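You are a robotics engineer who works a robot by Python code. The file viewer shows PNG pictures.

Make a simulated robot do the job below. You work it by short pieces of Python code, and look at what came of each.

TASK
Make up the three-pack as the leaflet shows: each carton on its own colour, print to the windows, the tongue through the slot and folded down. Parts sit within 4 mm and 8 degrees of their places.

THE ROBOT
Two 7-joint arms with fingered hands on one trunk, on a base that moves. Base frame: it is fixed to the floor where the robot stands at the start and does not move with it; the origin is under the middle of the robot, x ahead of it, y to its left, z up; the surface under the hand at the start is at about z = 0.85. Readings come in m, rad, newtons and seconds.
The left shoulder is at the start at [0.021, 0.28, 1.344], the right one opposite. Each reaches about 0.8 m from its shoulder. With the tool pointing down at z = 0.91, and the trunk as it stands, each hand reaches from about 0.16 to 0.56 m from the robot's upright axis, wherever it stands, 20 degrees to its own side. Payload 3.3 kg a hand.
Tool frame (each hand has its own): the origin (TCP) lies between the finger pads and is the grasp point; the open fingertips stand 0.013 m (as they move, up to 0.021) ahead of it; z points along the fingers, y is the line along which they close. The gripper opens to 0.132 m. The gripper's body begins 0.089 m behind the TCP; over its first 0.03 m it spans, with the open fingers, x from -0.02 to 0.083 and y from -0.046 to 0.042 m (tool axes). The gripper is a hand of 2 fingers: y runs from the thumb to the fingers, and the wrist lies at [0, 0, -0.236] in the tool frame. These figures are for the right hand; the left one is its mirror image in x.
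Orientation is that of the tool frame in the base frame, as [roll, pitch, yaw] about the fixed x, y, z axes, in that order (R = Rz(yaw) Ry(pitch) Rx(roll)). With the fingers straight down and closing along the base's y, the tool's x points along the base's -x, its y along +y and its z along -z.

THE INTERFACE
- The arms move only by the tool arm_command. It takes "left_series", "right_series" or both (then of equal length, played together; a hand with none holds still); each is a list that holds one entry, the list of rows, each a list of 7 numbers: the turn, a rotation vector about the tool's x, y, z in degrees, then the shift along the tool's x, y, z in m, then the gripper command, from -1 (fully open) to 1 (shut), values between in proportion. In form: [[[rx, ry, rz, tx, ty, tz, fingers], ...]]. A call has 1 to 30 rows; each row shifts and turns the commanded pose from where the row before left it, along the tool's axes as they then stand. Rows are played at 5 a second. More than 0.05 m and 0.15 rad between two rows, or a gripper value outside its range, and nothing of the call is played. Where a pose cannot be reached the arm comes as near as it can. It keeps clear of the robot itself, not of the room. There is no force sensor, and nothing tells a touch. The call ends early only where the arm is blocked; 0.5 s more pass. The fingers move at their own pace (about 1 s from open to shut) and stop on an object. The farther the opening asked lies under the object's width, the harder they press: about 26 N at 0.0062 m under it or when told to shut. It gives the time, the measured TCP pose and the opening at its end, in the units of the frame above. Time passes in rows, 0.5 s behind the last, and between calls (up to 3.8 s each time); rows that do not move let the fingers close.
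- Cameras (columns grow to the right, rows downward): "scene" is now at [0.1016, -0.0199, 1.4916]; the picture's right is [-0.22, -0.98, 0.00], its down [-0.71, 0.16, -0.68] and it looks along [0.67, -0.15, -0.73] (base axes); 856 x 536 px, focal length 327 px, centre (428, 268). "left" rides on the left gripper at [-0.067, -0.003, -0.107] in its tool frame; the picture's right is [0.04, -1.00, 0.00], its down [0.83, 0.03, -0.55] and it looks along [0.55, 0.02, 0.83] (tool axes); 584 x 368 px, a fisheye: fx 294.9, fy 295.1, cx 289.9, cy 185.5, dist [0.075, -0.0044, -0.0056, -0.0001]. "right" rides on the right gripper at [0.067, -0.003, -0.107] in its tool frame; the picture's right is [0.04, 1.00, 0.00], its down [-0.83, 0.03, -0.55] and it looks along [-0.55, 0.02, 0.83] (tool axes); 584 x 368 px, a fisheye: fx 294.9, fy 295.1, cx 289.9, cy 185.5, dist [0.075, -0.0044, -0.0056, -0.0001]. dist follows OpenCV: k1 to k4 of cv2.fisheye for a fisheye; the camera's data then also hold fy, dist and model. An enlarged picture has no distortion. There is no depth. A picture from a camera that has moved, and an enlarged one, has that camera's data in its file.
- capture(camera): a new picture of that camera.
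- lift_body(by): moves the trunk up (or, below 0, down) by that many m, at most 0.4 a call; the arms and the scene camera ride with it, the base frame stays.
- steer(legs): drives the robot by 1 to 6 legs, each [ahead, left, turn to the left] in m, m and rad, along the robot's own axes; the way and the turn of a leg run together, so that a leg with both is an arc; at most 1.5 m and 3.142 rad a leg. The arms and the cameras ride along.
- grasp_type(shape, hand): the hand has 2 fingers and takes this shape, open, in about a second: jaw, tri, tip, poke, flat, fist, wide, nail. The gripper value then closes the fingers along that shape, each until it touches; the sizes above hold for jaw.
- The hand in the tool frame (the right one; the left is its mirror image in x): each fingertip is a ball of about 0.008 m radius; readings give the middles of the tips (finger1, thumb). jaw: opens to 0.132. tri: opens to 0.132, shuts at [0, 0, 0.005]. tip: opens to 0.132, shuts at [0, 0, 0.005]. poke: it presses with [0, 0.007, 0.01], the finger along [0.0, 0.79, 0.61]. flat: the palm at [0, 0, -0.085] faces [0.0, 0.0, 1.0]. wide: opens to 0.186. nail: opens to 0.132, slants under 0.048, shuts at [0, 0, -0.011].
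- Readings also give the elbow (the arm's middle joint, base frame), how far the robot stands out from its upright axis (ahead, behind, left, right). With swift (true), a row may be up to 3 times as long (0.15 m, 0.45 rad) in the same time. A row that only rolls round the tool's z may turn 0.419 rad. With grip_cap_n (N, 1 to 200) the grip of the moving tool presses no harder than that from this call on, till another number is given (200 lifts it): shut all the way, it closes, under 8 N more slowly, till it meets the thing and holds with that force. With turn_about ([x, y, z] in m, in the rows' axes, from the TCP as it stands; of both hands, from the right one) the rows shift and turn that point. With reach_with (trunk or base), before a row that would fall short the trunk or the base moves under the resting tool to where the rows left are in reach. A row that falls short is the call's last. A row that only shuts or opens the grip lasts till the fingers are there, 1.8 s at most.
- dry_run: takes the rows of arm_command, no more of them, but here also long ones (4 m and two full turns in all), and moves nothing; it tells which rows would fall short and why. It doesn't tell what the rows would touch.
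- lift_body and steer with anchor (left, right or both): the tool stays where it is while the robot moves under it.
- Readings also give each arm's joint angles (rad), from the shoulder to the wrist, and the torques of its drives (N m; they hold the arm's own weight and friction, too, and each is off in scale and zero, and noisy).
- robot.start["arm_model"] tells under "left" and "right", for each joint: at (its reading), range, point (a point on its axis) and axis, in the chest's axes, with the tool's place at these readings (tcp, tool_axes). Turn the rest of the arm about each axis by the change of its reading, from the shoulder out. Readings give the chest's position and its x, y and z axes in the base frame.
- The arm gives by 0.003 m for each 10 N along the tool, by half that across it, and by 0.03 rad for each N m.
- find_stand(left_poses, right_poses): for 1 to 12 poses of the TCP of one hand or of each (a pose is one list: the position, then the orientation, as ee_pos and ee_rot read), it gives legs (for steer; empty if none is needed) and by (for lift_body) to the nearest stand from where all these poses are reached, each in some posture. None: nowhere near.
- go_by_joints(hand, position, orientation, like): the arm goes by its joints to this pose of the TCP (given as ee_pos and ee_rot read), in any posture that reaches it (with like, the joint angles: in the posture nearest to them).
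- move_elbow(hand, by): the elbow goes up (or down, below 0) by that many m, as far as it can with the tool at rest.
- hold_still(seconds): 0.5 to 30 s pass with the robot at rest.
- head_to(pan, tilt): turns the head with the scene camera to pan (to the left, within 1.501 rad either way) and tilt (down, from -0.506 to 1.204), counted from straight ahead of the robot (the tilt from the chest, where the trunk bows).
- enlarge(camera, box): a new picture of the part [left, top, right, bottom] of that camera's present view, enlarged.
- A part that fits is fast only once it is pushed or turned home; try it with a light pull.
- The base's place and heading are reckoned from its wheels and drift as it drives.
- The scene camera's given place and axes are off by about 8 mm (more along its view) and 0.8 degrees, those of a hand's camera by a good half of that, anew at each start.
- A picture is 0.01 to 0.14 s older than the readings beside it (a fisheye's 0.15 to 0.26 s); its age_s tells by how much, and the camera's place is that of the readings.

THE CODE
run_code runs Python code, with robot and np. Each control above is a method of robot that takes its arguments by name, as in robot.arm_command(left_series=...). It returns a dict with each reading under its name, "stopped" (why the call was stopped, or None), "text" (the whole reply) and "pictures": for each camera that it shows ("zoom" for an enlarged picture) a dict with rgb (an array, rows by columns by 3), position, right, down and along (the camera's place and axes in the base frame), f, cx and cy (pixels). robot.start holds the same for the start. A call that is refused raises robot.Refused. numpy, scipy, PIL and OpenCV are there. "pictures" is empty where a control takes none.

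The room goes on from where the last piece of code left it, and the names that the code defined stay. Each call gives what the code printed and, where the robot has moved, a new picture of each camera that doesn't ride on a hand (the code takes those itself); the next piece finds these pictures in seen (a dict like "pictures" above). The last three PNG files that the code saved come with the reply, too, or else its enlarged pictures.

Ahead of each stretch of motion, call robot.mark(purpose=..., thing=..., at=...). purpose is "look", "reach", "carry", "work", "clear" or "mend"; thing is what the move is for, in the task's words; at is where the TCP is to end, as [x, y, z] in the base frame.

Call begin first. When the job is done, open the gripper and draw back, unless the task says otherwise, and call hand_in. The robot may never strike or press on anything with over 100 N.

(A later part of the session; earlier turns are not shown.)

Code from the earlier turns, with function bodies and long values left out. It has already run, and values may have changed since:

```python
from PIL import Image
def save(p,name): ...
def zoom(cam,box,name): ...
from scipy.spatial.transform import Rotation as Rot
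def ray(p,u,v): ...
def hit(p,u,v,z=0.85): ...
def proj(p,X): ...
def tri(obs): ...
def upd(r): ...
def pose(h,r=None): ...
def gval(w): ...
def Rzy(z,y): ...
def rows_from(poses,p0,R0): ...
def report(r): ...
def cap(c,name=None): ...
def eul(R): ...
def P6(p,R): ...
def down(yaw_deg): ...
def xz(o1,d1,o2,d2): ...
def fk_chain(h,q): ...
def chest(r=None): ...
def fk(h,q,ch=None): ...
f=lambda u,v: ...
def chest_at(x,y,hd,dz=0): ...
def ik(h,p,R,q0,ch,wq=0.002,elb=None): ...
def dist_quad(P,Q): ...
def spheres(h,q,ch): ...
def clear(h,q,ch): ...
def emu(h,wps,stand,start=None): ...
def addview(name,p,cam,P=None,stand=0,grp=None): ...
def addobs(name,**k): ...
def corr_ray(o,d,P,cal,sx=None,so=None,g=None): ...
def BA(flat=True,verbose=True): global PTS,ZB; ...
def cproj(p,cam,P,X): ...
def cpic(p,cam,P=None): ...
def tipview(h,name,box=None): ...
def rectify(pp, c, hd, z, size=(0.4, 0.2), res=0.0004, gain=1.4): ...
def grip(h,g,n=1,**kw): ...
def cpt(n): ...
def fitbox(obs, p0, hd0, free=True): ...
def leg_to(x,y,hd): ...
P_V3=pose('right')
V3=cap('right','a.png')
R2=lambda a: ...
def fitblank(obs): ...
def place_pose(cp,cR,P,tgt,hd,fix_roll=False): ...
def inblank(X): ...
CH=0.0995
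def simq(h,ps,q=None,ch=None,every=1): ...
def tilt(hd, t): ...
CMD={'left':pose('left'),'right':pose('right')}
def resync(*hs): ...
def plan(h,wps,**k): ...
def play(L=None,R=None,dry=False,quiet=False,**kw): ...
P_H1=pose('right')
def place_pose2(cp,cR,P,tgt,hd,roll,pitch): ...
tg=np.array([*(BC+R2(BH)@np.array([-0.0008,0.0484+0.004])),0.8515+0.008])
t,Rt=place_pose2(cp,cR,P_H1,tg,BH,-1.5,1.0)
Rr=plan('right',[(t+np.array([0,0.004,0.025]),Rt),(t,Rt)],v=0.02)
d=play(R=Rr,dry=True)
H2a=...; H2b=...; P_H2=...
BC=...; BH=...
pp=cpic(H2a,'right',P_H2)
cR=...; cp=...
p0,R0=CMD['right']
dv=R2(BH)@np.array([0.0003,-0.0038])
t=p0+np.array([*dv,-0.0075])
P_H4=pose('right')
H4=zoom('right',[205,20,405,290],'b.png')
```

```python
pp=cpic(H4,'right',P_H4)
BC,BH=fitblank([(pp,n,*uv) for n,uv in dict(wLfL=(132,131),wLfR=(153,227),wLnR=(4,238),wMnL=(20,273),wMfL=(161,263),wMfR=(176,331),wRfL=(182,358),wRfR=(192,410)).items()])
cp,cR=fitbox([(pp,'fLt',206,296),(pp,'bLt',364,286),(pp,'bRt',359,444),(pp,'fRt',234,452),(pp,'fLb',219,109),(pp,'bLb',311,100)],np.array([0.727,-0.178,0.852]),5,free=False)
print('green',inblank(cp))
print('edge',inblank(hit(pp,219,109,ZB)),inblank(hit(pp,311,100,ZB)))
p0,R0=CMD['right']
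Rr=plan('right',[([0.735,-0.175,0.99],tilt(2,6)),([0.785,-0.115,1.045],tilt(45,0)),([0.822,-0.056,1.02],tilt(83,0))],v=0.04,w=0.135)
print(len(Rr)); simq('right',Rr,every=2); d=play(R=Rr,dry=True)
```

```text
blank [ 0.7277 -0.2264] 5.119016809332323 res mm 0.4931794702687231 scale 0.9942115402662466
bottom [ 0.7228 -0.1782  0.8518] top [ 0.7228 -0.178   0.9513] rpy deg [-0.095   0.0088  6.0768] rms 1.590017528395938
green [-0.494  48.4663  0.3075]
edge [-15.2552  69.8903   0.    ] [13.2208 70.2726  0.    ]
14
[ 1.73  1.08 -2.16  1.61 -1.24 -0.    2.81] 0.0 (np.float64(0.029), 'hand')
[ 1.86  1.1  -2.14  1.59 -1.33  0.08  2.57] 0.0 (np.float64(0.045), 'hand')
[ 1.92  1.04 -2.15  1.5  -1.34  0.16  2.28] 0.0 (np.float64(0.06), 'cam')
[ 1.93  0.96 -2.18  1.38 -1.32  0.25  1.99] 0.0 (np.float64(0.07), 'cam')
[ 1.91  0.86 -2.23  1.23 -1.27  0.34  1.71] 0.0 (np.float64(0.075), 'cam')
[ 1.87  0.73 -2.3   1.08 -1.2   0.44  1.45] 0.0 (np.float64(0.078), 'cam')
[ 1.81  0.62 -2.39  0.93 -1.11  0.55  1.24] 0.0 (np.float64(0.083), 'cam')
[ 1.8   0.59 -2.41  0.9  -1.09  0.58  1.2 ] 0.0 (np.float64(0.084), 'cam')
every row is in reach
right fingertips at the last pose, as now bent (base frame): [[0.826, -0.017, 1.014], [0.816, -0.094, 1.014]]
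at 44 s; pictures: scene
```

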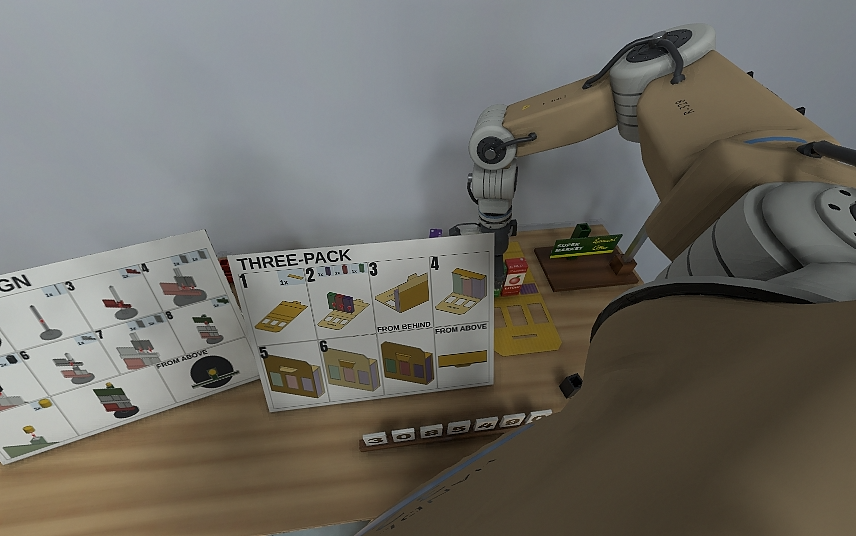

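```python
robot.mark(purpose='reach',thing='purple carton',at=[0.825,-0.055,0.935])
r=play(R=Rr)
P_J1=pose('right'); J1=cap('right','a.png'); J1a=zoom('right',[245,35,365,155],'b.png')
```

```text
right err mm [-1.1  0.7 -2.2] deg [-0.0906  0.0111  0.0333]
stopped None t 47.3
left [0.277  0.4888 1.2805] [-3.136  0.521 -2.428] w 0.132 q [2.625, 0.782, -2.049, 2.128, -1.295, 0.26, -1.845] elb [-0.038, 0.4361, 1.5285]
right [ 0.8209 -0.0553  1.0178] [-3.14  0.    3.02] w 0.0606 q [1.789, 0.628, -2.323, 0.923, -1.152, 0.503, 1.173] elb [0.6396, -0.1656, 1.3761]
base [0.1548, -0.0076, 0.71] chest [0.161, -0.0067, 1.3415] [0.0055, 0.0043, 1.0] [-0.625, 0.136]
at 47 s; pictures: scene, a.png, b.png
```

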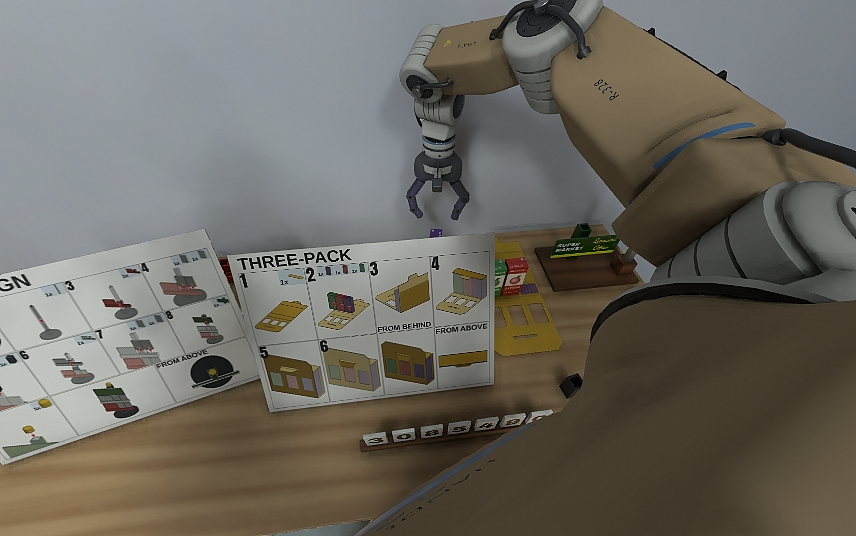

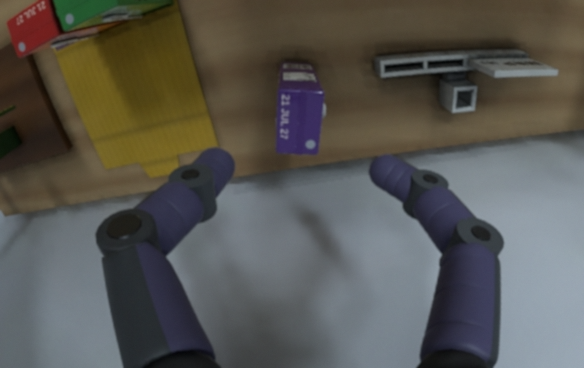

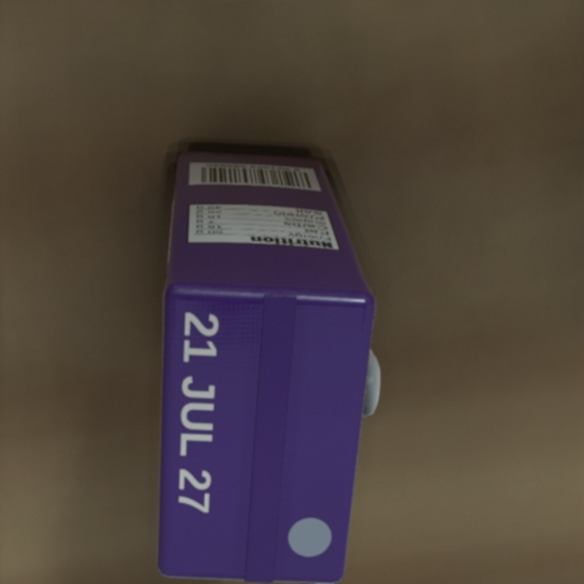

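```python
pp=cpic(J1a,'right',P_J1)
pu,pR=fitbox([(pp,'fLt',164,283),(pp,'bLt',377,295),(pp,'bRt',343,584),(pp,'fRt',158,578),(pp,'fLb',178,151),(pp,'bLb',320,158)],np.array([0.825,-0.054,0.850]),83,free=True)
hdp=np.degrees(np.arctan2(pR[1,0],pR[0,0]))
g=pu+pR[:,2]*0.08+pR[:,0]*0.0015; g[2]=0.934; print(g,hdp)
Rr=plan('right',[([g[0],g[1],0.975],down(hdp)),(g,None)],v=0.028)
d=play(R=Rr,dry=True)
if 'every row' in d['text']:
    r=play(R=Rr); P_J2=pose('right'); J2=zoom('right',[205,50,405,290],'a.png')
```

```text
bottom [ 0.8253 -0.0559  0.8514] top [ 0.8241 -0.0557  0.9509] rpy deg [-0.701   0.003  82.6326] rms 0.523091077871043
[ 0.8245 -0.0543  0.934 ] 82.63257079727448
every row is in reach
right fingertips at the last pose, as now bent (base frame): [[0.829, -0.015, 0.928], [0.819, -0.092, 0.928]]
right err mm [ 0.3765  0.7578 -1.5   ] deg [ 0.1893 -0.1402 -0.1148]
stopped None t 48.8
left [0.277  0.4888 1.2806] [-3.136  0.521 -2.428] w 0.132 q [2.627, 0.782, -2.049, 2.126, -1.297, 0.264, -1.847] elb [-0.0404, 0.4378, 1.5267]
right [ 0.8249 -0.0535  0.9325] [3.138 0.002 3.011] w 0.0606 q [1.52, 0.552, -2.26, 0.686, -1.023, 0.499, 1.136] elb [0.6388, -0.1429, 1.3069]
base [0.1548, -0.0076, 0.71] chest [0.1617, -0.0074, 1.3395] [0.0056, 0.0044, 1.0] [-0.625, 0.136]
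at 49 s; pictures: scene, a.png
```

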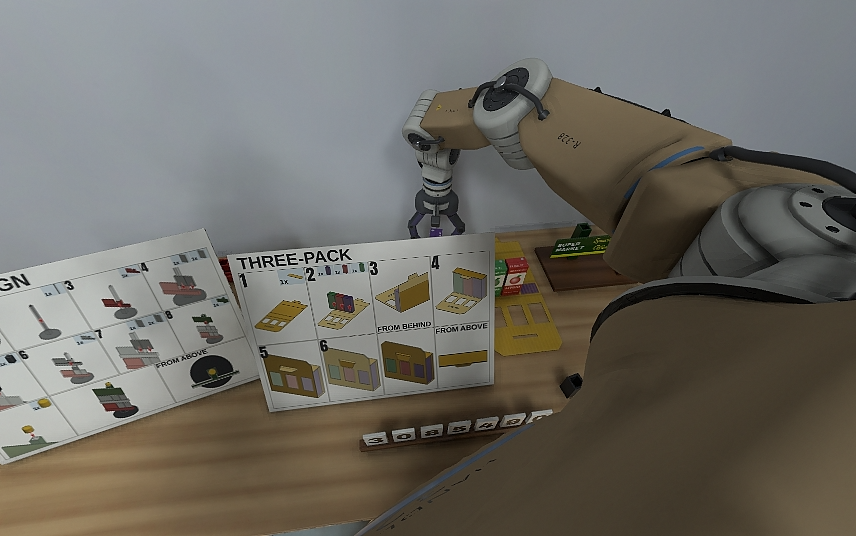

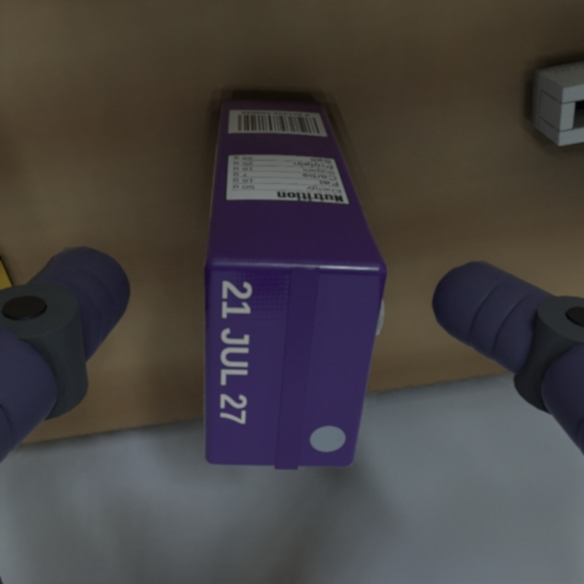

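```python
r=grip('right',1.0,grip_cap_n=12)
J3=zoom('right',[205,50,405,290],'a.png')
robot.mark(purpose='carry',thing='purple carton',at=[0.731,-0.275,0.936])
p0,R0=CMD['right']
Rr=plan('right',[([p0[0]-0.003,p0[1]-0.005,0.99],down(hdp-3)),([0.79,-0.16,1.06],down(50)),([0.742,-0.272,1.065],down(15)),([0.733,-0.286,1.01],down(5))],v=0.04,w=0.13)
print(len(Rr)); simq('right',Rr,every=3); d=play(R=Rr,dry=True)
if 'every row' in d['text'] and 0.024<r['right_gripper_width']<0.033:
    r=play(R=Rr); P_J4=pose('right'); J4f=cap('right','b.png'); J4=zoom('right',[205,20,405,290],'c.png')
```

```text
stopped None t 50.5
left [0.2771 0.4887 1.2805] [-3.136  0.521 -2.428] w 0.132 q [2.627, 0.782, -2.049, 2.126, -1.297, 0.264, -1.847] elb [-0.0404, 0.4378, 1.5267]
right [ 0.8248 -0.0533  0.9325] [3.138 0.002 3.011] w 0.0283 q [1.522, 0.553, -2.258, 0.689, -1.023, 0.494, 1.138] elb [0.6388, -0.1429, 1.3069]
base [0.1548, -0.0076, 0.71] chest [0.1618, -0.0074, 1.3395] [0.0057, 0.0044, 1.0] [-0.625, 0.136]
[[-0.0001, 0.024, 0.0046], [0.0003, -0.021, 0.0051]]
14
[ 1.57  0.55 -2.27  0.69 -1.07  0.52  1.13] 0.0 (np.float64(0.095), 'cam')
[ 1.81  0.79 -2.15  1.05 -1.29  0.35  1.38] 0.0 (np.float64(0.079), 'cam')
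[ 1.97  1.1  -2.1   1.35 -1.44  0.21  1.7 ] 0.0 (np.float64(0.075), 'cam')
[ 2.39  1.32 -2.49  1.57 -1.45  0.18  2.01] 0.0 (np.float64(0.077), 'cam')
[ 2.43  1.49 -2.55  1.61 -1.45  0.06  2.25] 0.003 (np.float64(0.08), 'cam')
[ 2.39  1.52 -2.55  1.62 -1.41  0.03  2.28] 0.0 (np.float64(0.08), 'cam')
right hand would fall short: row 11, 12 (row 11: joint 3, 5 at its end (1 is at the shoulder); short by 0.008 m and 0.052 rad; another posture of the arm reaches the last pose; with reach_with the robot looks for a place from which the rows are in reach)
right fingertips at the last pose, as now bent (base frame): [[0.756, -0.283, 1.004], [0.711, -0.287, 1.004]]
at 51 s; pictures: scene, a.png
```

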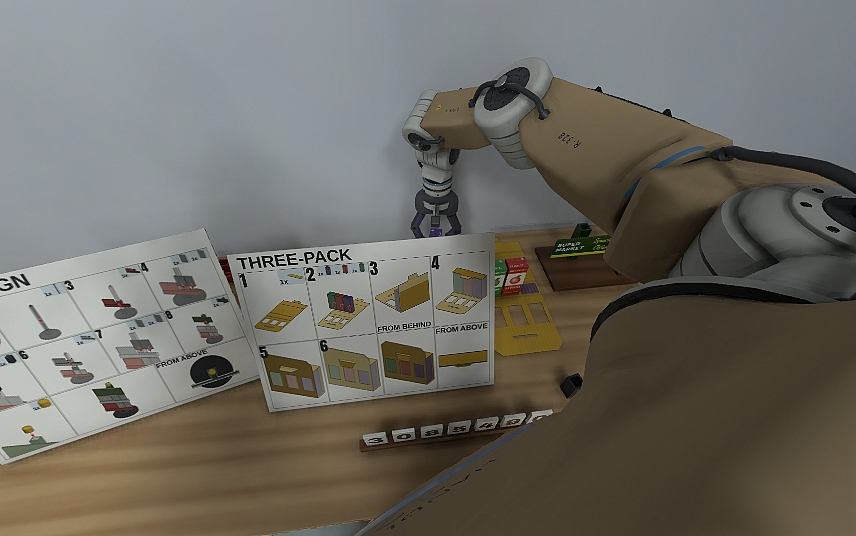

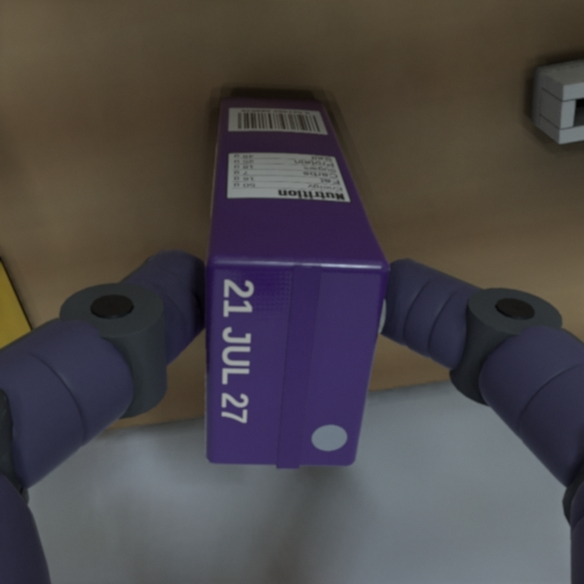

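```python
Rr=plan('right',[([p0[0]-0.003,p0[1]-0.008,0.98],down(hdp-4)),([0.808,-0.17,1.0],down(45)),([0.79,-0.26,1.0],down(14)),([0.765,-0.283,0.995],down(6)),([0.735,-0.287,0.985],down(5))],v=0.032,w=0.13)
print(len(Rr)); simq('right',Rr,every=3); d=play(R=Rr,dry=True)
print(np.array([p for p,_,_ in Rr]))
if 'every row' in d['text']:
    r=play(R=Rr); P_J4=pose('right'); J4f=cap('right','b.png'); J4=zoom('right',[205,20,405,290],'c.png')
```

```text
14
[ 1.56  0.55 -2.27  0.69 -1.07  0.51  1.14] 0.0 (np.float64(0.096), 'cam')
[ 1.7   0.78 -2.15  0.97 -1.21  0.34  1.39] 0.0 (np.float64(0.082), 'cam')
[ 1.75  1.04 -2.09  1.16 -1.27  0.22  1.67] 0.0 (np.float64(0.082), 'cam')
[ 1.77  1.22 -2.05  1.23 -1.31  0.16  1.93] 0.0 (np.float64(0.097), 'cam')
[ 1.8   1.48 -2.02  1.52 -1.34  0.03  2.22] 0.0 (np.float64(0.09), 'cam')
[ 1.8   1.52 -2.03  1.58 -1.34  0.01  2.26] 0.0 (np.float64(0.083), 'cam')
every row is in reach
right fingertips at the last pose, as now bent (base frame): [[0.758, -0.284, 0.979], [0.713, -0.288, 0.978]]
[[ 0.8236 -0.0557  0.9531]
 [ 0.8215 -0.0622  0.9799]
 [ 0.8191 -0.0759  0.9876]
 [ 0.8164 -0.0988  0.9935]
 [ 0.8134 -0.1263  0.9975]
 [ 0.8103 -0.1538  0.9996]
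 [ 0.8069 -0.1772  1.    ]
 [ 0.804  -0.1986  1.    ]
 [ 0.8009 -0.2194  1.    ]
 [ 0.7965 -0.24    1.    ]
 [ 0.7897 -0.2608  1.    ]
 [ 0.7669 -0.2824  0.9955]
 [ 0.746  -0.2864  0.9891]
 [ 0.735  -0.287   0.985 ]]
right err mm [-1.5  0.6 -2.4] deg [-0.1222  0.0808  0.1109]
stopped None t 54.5
left [0.2776 0.488  1.2807] [-3.137  0.521 -2.428] w 0.132 q [2.623, 0.78, -2.051, 2.119, -1.295, 0.262, -1.852] elb [-0.0392, 0.4381, 1.5297]
right [ 0.7335 -0.2864  0.9826] [-3.14   0.002  1.66 ] w 0.0282 q [1.679, 1.529, -1.895, 1.604, -1.349, -0.005, 2.267] elb [0.5756, -0.3987, 1.3345]
base [0.1548, -0.0076, 0.71] chest [0.1622, -0.0088, 1.3402] [0.0054, 0.0029, 1.0] [-0.625, 0.136]
at 55 s; pictures: scene, b.png, c.png
```

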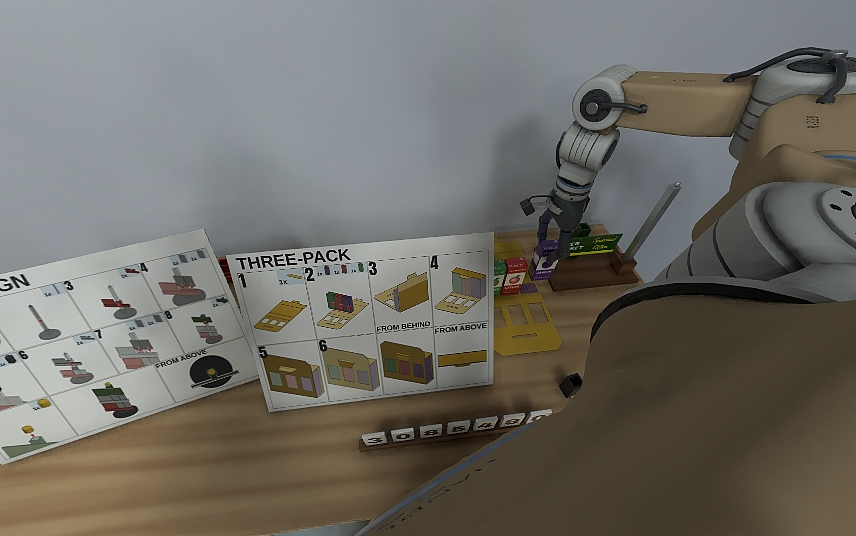

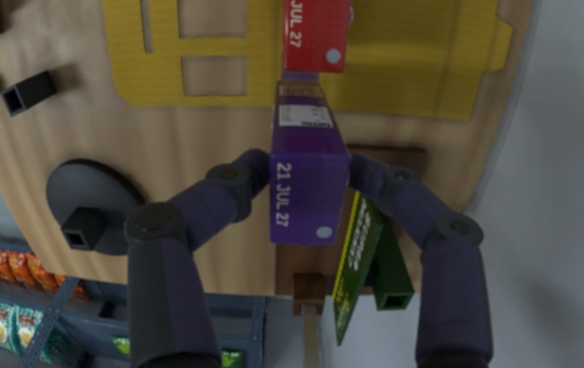

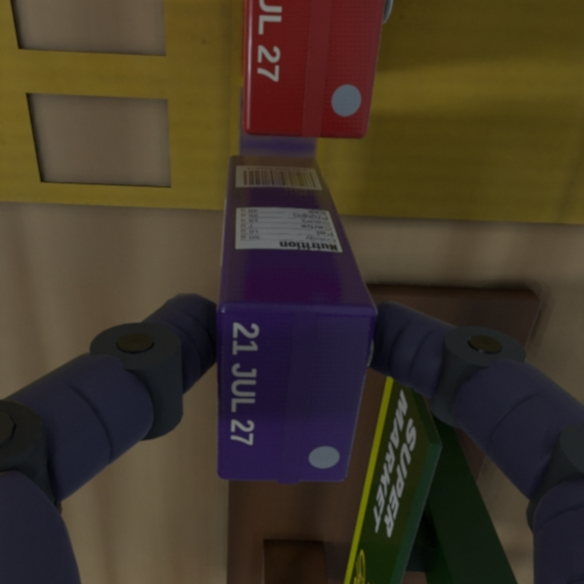

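```python
pp=cpic(J4,'right',P_J4)
BC,BH=fitblank([(pp,n,*uv) for n,uv in dict(wMnR=(19,49),wMfR=(165,56),wRnL=(26,93),wRfL=(167,99),wRfR=(171,187),wRnR=(41,182)).items()])
cp,cR=fitbox([(pp,'fLt',217,301),(pp,'bLt',378,305),(pp,'bRt',345,481),(pp,'fRt',218,479),(pp,'fLb',231,155),(pp,'bLb',316,158)],np.array([0.735,-0.287,0.90]),5,free=True)
print('bottom',inblank(cp),'top',inblank(cp+cR[:,2]*CH)); print('in hand',P_J4[1].T@(cp-P_J4[0]))
print('red top R',inblank(hit(pp,244,135,0.951)),inblank(hit(pp,367,139,0.951)))
ppf=cpic(J4f,'right',P_J4); print([inblank(hit(ppf,*a,ZB)) for a in [(469,119),(482,70),(503,67),(134,107)]])
```

```text
blank [ 0.729  -0.2252] 5.166006788641073 res mm 0.3466968674832316 scale 0.9976702628057392
bottom [ 0.7309 -0.2867  0.9015] top [ 0.7317 -0.287   1.001 ] rpy deg [0.227  0.463  5.2423] rms 0.9218737004519652
bottom [ -3.7266 -61.4201  49.9765] top [ -2.922  -61.8131 149.4725]
in hand [ 0.0001 -0.0025  0.0811]
red top R [-13.4094 -22.3857  99.458 ] [ 15.4753 -22.1662  99.458 ]
[array([163.1706, -72.5592,   0.    ]), array([162.2056, -24.5488,   0.    ]), array([184.8577, -17.754 ,   0.    ]), array([-147.4801,  -74.2068,    0.    ])]
at 55 s; pictures: none, as the robot has not moved
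```

```python
BC=np.array([0.7282,-0.2260]); BH=np.radians(5.05)
def B(u,v,z): return np.array([*(BC+R2(BH)@np.array([u,v])),z])
t=B(0.002,-0.051,0.9395)
Rr=plan('right',[(B(0.002,-0.054,0.96),down(5.0)),(t,None)],v=0.02)
r=play(R=Rr); P_J5=pose('right'); J5=zoom('right',[205,20,405,290],'a.png'); J5f=cap('right','b.png')
```

```text
right err mm [-1.3815  0.826  -2.    ] deg [-0.2303  0.0031  0.1109]
stopped None t 55.6
left [0.2774 0.488  1.2806] [-3.137  0.521 -2.428] w 0.132 q [2.615, 0.785, -2.053, 2.131, -1.29, 0.248, -1.843] elb [-0.0395, 0.4377, 1.5325]
right [ 0.7333 -0.2758  0.9375] [3.142 0.004 1.66 ] w 0.0282 q [1.531, 1.45, -1.972, 1.557, -1.126, -0.003, 2.3] elb [0.5862, -0.3873, 1.332]
base [0.1548, -0.0076, 0.71] chest [0.1615, -0.009, 1.3461] [0.0052, 0.0027, 1.0] [-0.625, 0.136]
at 56 s; pictures: scene, a.png, b.png
```

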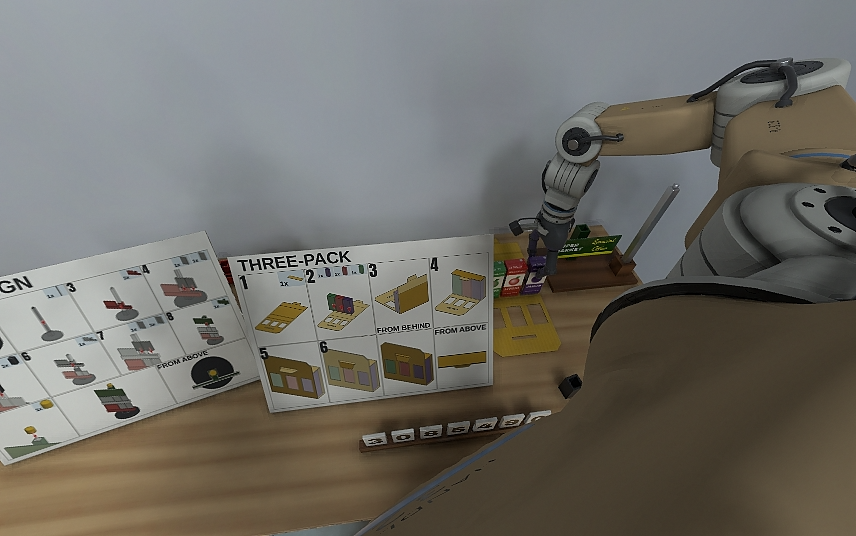

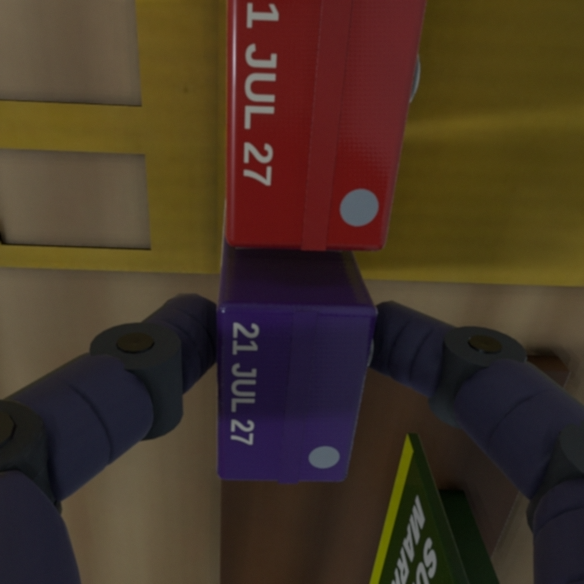

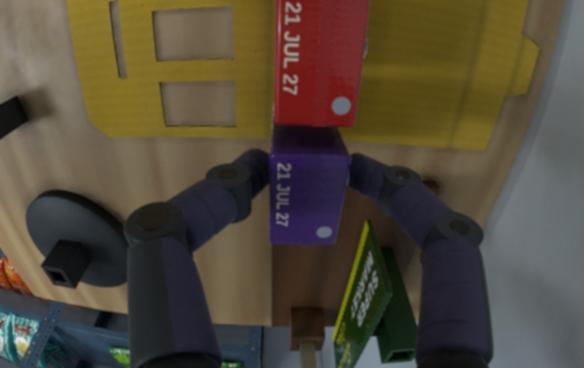

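```python
pp=cpic(J5,'right',P_J5); ppf=cpic(J5f,'right',P_J5)
BC,BH=fitblank([(pp,n,*uv) for n,uv in dict(wMfR=(143,106),wRfL=(144,154),wRfR=(151,250),wRnR=(2,244)).items()]+[(ppf,n,*uv) for n,uv in dict(topR=(486,150),wMnL=(152,11),wMnR=(157,61),wRnL=(160,82),sfR=(126,78)).items()])
cpn=P_J5[0]+P_J5[1]@np.array([0.0001,-0.0025,0.0811]); off=inblank(cpn); print(off)
dv=R2(BH)@((np.array([-0.5,-48.6])-off[:2])/1000); dz=0.9335-P_J5[0][2]; print(dv,dz)
p0,R0=CMD['right']
r=play(R=[(p0+np.array([*(dv*0.8),dz*0.4]),R0,1.0),(p0+np.array([*dv,dz]),R0,1.0)])
robot.mark(purpose='clear',thing='purple carton',at=[0.735,-0.275,1.0])
r=grip('right',gval(0.06))
P_J6=pose('right'); J6=zoom('right',[205,20,405,290],'a.png')
```

```text
blank [ 0.7263 -0.2232] 5.3485329171551 res mm 2.726541210114397 scale 0.9876538383079354
[ -0.4259 -53.2439   4.8592]
[-0.0005  0.0046] -0.0040000000000000036
right err mm [-0.8749  2.7092 -1.8   ] deg [ 0.0181 -0.205   0.111 ]
stopped None t 56.5
left [0.2772 0.488  1.2807] [-3.137  0.521 -2.428] w 0.132 q [2.615, 0.784, -2.053, 2.131, -1.29, 0.248, -1.843] elb [-0.0395, 0.4377, 1.5325]
right [ 0.7333 -0.2693  0.9337] [3.138 0.    1.66 ] w 0.0283 q [1.518, 1.436, -1.974, 1.557, -1.108, -0.005, 2.313] elb [0.5892, -0.3831, 1.3288]
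base [0.1548, -0.0076, 0.71] chest [0.161, -0.0088, 1.3461] [0.0049, 0.0029, 1.0] [-0.625, 0.136]
stopped None t 57.7
left [0.2774 0.4881 1.2807] [-3.137  0.521 -2.428] w 0.132 q [2.615, 0.784, -2.053, 2.129, -1.29, 0.248, -1.843] elb [-0.0395, 0.4377, 1.5325]
right [ 0.7333 -0.2696  0.9335] [3.14 0.   1.66] w 0.0603 q [1.518, 1.436, -1.974, 1.557, -1.11, -0.005, 2.313] elb [0.5892, -0.3831, 1.3288]
base [0.1548, -0.0076, 0.71] chest [0.1612, -0.0089, 1.3461] [0.005, 0.0028, 1.0] [-0.625, 0.136]
[[0.0001, 0.038, 0.0044], [-0.0003, -0.0391, 0.005]]
at 58 s; pictures: scene, a.png
```

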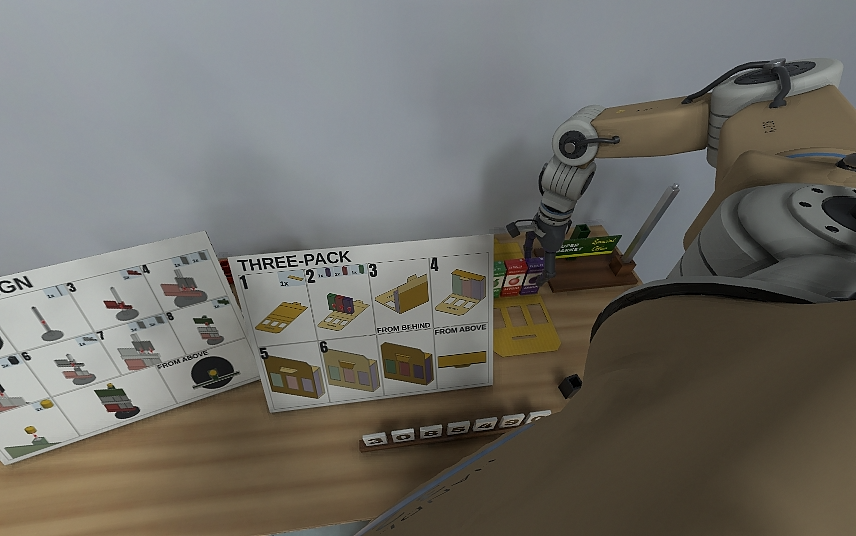

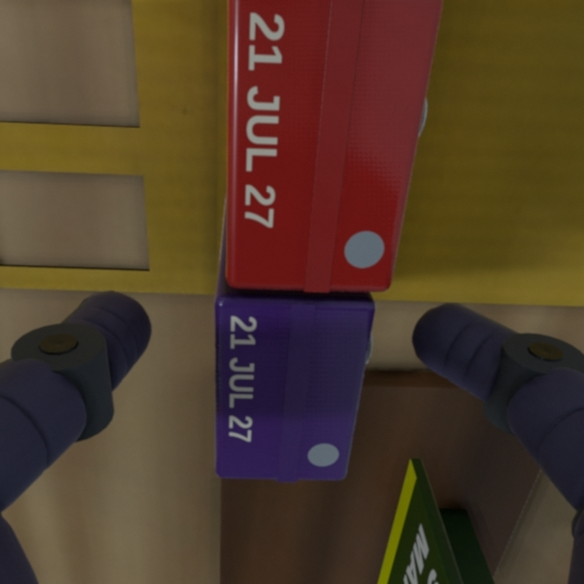

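```python
J6f=cap('right'); J6b=zoom('right',[90,0,330,160],'a.png'); J6c=zoom('right',[260,90,380,260],'b.png')
Sz=zoom('scene',[470,230,580,320],'c.png')
```

```text
at 58 s; pictures: a.png, b.png, c.png
```

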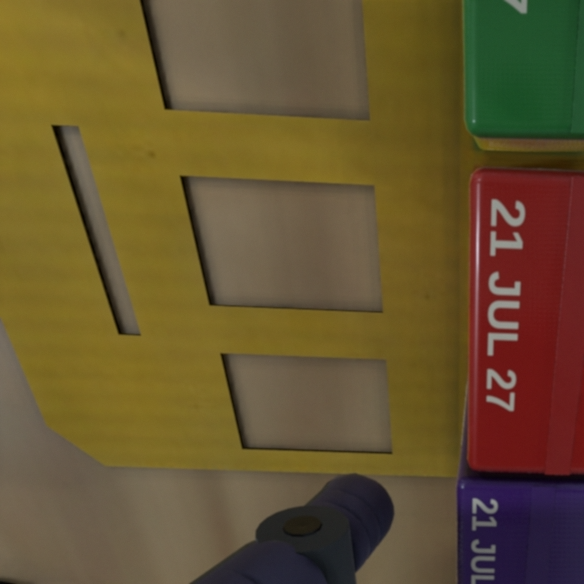

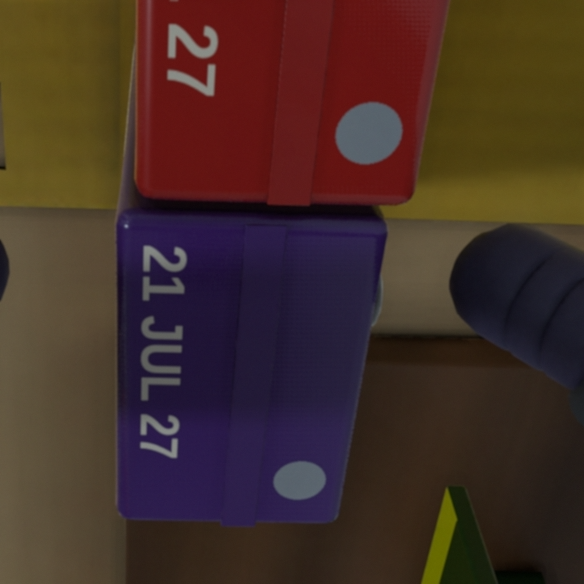

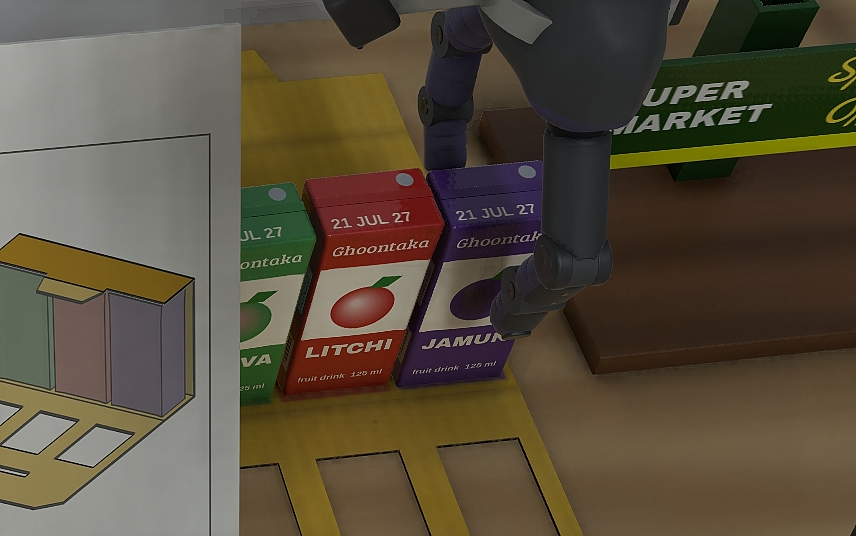

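```python
pp=cpic(J6b,'right',P_J6)
BC,BH=fitblank([(pp,n,*uv) for n,uv in dict(wLnR=(164,109),wLfR=(370,121),wMnL=(180,176),wMfL=(375,185),wMfR=(383,313),wMnR=(210,306),wRnL=(220,353),wRfL=(386,360),wRfR=(393,454),wRnR=(243,449),snL=(52,125),snR=(119,334),sfR=(141,336),FRs=(107,466)).items()])
pc=cpic(J6c,'right',P_J6)
for z in (0.950,0.9515):
    print(z,'red fL,fR',inblank(hit(pp,471,168,z)),inblank(hit(pp,468,472,z)),'green fR',inblank(hit(pp,466,137,z)))
    print('  red fR,bR',inblank(hit(pc,135,200,z)),inblank(hit(pc,413,206,z)),'purple',[inblank(hit(pc,*a,z))[:2] for a in [(118,209),(388,219),(337,523),(117,520)]])
ps=cpic(Sz,'scene'); 
BC_,BH_=BC.copy(),BH
BC,BH=fitblank([(ps,n,*uv) for n,uv in dict(wLfR=(279,463),wMfL=(316,459),wMfR=(401,450),wRfL=(436,446),wRfR=(520,437),topR=(383,74)).items()])
print('purple bottom',inblank(hit(ps,395,388,ZB)),inblank(hit(ps,504,376,ZB)),'red',inblank(hit(ps,278,396,ZB)),inblank(hit(ps,387,384,ZB)))
BC,BH=BC_,BH_
```

```text
blank [ 0.7272 -0.2262] 5.195909057533978 res mm 0.4485657569383017 scale 1.0019069258420097
0.95 red fL,fR [-13.607   22.5662  98.458 ] [-13.4154 -23.033   98.458 ] green fR [-14.3207  25.9335  98.458 ]
  red fR,bR [-13.4975 -22.9601  98.458 ] [ 16.0024 -22.619   98.458 ] purple [array([-15.2821, -24.0791]), array([ 13.5861, -24.2523]), array([ 14.0216, -69.7153]), array([-15.2851, -69.979 ])]
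0.9515 red fL,fR [-13.5701  22.5715  99.958 ] [-13.3817 -22.2842  99.958 ] green fR [-14.2722  25.8839  99.958 ]
  red fR,bR [-13.4625 -22.2125  99.958 ] [ 15.5564 -21.877   99.958 ] purple [array([-15.218 , -23.3133]), array([ 13.1795, -23.4836]), array([ 13.6079, -68.2053]), array([-15.2209, -68.4648])]
blank [ 0.7305 -0.2257] 5.201017502585486 res mm 0.3572447173303406 scale 1.0013020021641539
purple bottom [-14.0777 -24.2889   0.    ] [-13.8152 -69.8777   0.    ] red [-12.0086  23.4865   0.    ] [-11.7364 -21.7075   0.    ]
at 58 s; pictures: none, as the robot has not moved
```

```python
resync('right')
p0,R0=CMD['right']
robot.mark(purpose='reach',thing='back panel of the pack',at=[0.80,-0.23,1.02])
Rr=plan('right',[([p0[0]+0.002,p0[1],0.985],None),([0.80,-0.235,1.02],down(60))],v=0.035,w=0.13)
d=play(R=Rr,dry=True)
r=play(R=Rr)
r=upd(robot.grasp_type(shape='nail',hand='right')); print(r['text'])
N1=tipview('right','a.png')
```

```text
every row is in reach
right fingertips at the last pose, as now bent (base frame): [[0.819, -0.204, 1.016], [0.781, -0.27, 1.016]]
right err mm [ 0.7 -1.6  0.9] deg [ 0.0869  0.082  -0.2862]
stopped None t 60.5
left [0.2772 0.4879 1.2809] [-3.137  0.521 -2.428] w 0.132 q [2.62, 0.784, -2.059, 2.135, -1.285, 0.248, -1.841] elb [-0.0374, 0.4398, 1.532]
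right [ 0.8007 -0.2366  1.0209] [ 3.141 -0.002  2.613] w 0.0604 q [1.806, 1.227, -2.014, 1.222, -1.382, 0.148, 1.232] elb [0.6209, -0.3307, 1.3609]
base [0.1548, -0.0076, 0.71] chest [0.1615, -0.0087, 1.3466] [0.0052, 0.003, 1.0] [-0.625, 0.136]
time: 61.4
left_ee_pos: [0.2774, 0.4881, 1.2807]
left_ee_rot: [-3.137, 0.521, -2.428]
left_gripper_width: 0.132
left_shape: jaw
left_fingertips: [[0.0002, 0.0739, 0.0047], [0.0011, -0.0748, 0.0051]]
left_joint angles: [2.62, 0.784, -2.059, 2.133, -1.285, 0.248, -1.841]
left_joint torques: [8.68, -4.12, 4.42, -3.28, 0.2, -0.36, -0.03]
left_elbow: [-0.0404, 0.4404, 1.5331]
right_ee_pos: [0.8007, -0.2366, 1.0207]
right_ee_rot: [3.141, -0.002, 2.613]
right_gripper_width: 0.1283
right_shape: nail
right_fingertips: [[-0.0002, 0.0729, 0.0046], [0.0005, -0.0735, 0.0055]]
right_joint angles: [1.805, 1.227, -2.014, 1.222, -1.382, 0.148, 1.232]
right_joint torques: [9.37, -2.72, 4.36, -0.59, 0.06, 0.05, 0.03]
right_elbow: [0.6209, -0.3307, 1.3609]
trunk travel left (down, up): [-0.625, 0.136]
robot x, y, heading: [0.1548, -0.0076, 0.71]
stands out: [0.433, 0.292, 0.537, 0.631]
chest position: [0.1616, -0.0086, 1.3466]
chest axes: [[0.758, 0.6522, -0.006], [-0.6522, 0.7581, 0.0011], [0.0053, 0.003, 1.0]]
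head pan, tilt: [-0.749, 0.85]
at 61 s; pictures: scene, a.png
```

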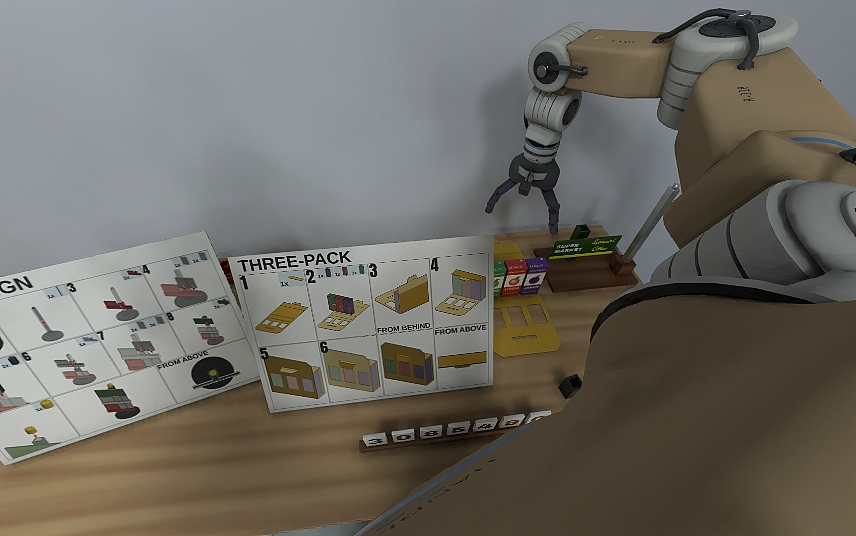

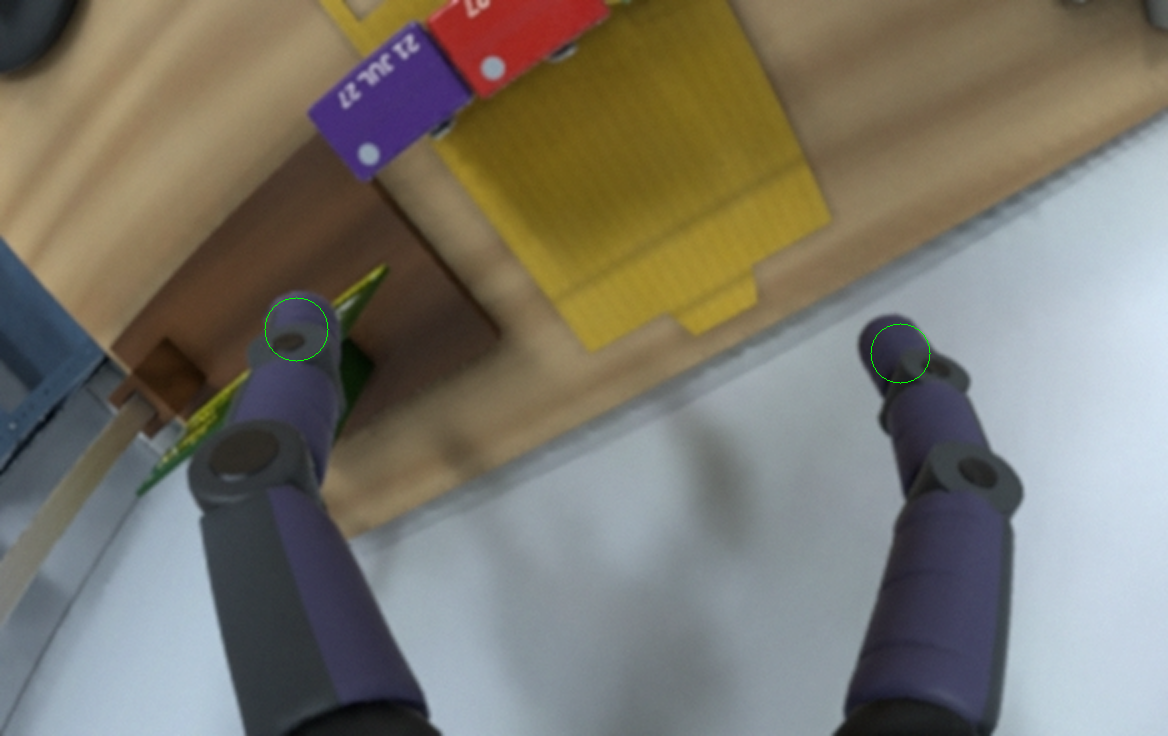

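```python
P_N1=pose('right')
Na=zoom('scene',[475,160,575,240],'a.png')
Nb=zoom('right',[250,60,440,230],'b.png')
Nc=zoom('right',[100,130,200,230],'c.png')
```

```text
at 61 s; pictures: a.png, b.png, c.png
```

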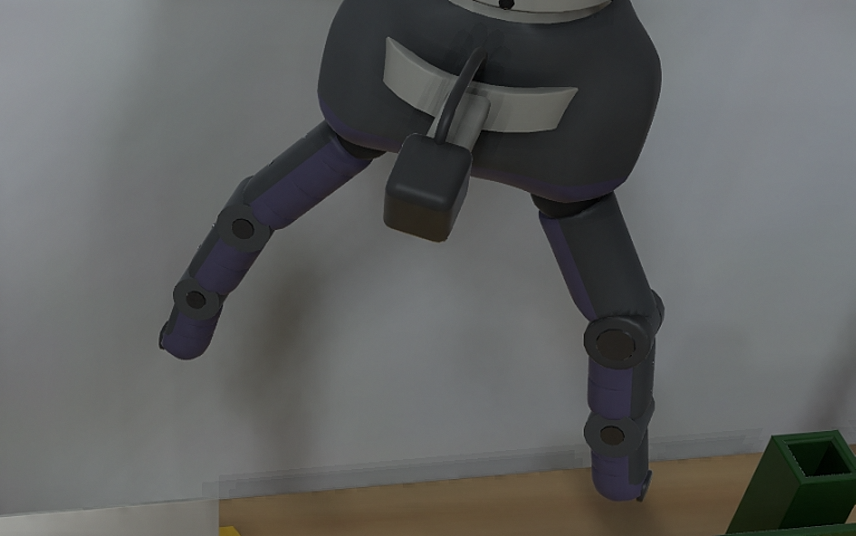

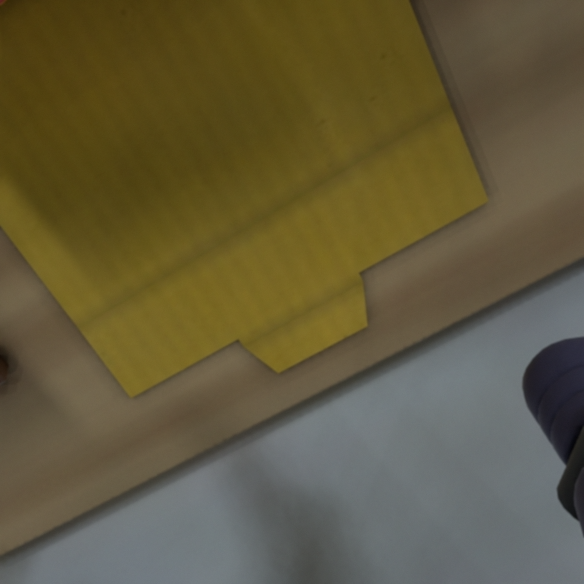

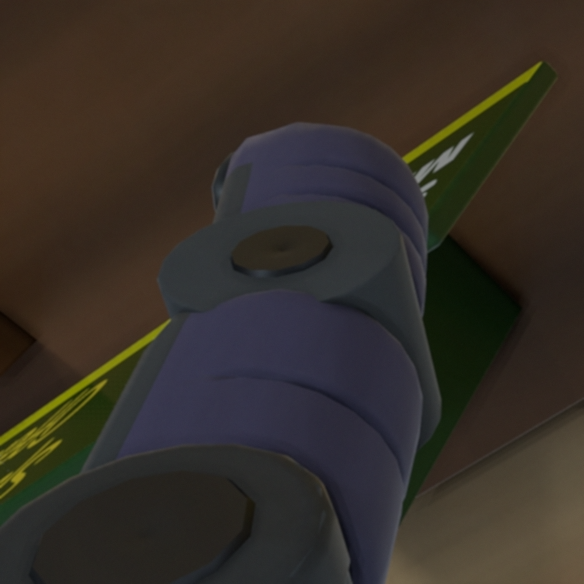

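```python
Nd=zoom('scene',[538,218,572,240],'a.png')
Ne=zoom('scene',[476,195,510,217],'b.png')
pp=cpic(Nb,'right',P_N1)
BC,BH=fitblank([(pp,n,*uv) for n,uv in dict(topR=(133,397),topL=(488,201),tongR=(278,373),tongL=(368,326)).items()])
print('tongue root',inblank(hit(pp,238,341,ZB)),inblank(hit(pp,361,273,ZB)),'crease',inblank(hit(pp,246,348,ZB)),inblank(hit(pp,363,284,ZB)))
print('table back',inblank(hit(pp,0,557,0.85)),inblank(hit(pp,583,255,0.85)))
pf=cpic(N1,'right',P_N1); print('board',inblank(hit(pf,500/2,340/2,0.862)),inblank(hit(pf,372/2,180/2,0.862)))
# wall: skirting seen from the side
for p,P,uvs in ((V3,P_V3,[(77,10),(100,130)]),(J5f,P_J5,[(560,60),(500,200)])):
    q=cpic(p,'right',P); print([inblank(hit(q,*a,0.85)) for a in uvs])
Image.fromarray(np.vstack([V3['rgb'],J4f['rgb']])).resize((1168,1472)).save('c.png')
```

```text
blank [ 0.7288 -0.227 ] 5.594514669318869 res mm 1.026476349926586 scale 0.992669724947072
tongue root [162.1848 -25.861    0.    ] [162.4631  25.5259   0.    ] crease [166.6386 -24.7464   0.    ] [166.9539  24.3478   0.    ]
table back [ 201.5656 -173.1719   -1.542 ] [202.1245  96.5529  -1.542 ]
board [ 121.021  -106.3357   10.458 ] [  16.3438 -103.6695   10.458 ]
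[array([208.4813, -74.4592,  -1.542 ]), array([210.4905,  51.9093,  -1.542 ])]
[array([206.7275,  16.2867,  -1.542 ]), array([ 198.7921, -123.0693,   -1.542 ])]
at 61 s; pictures: a.png, b.png, c.png
```

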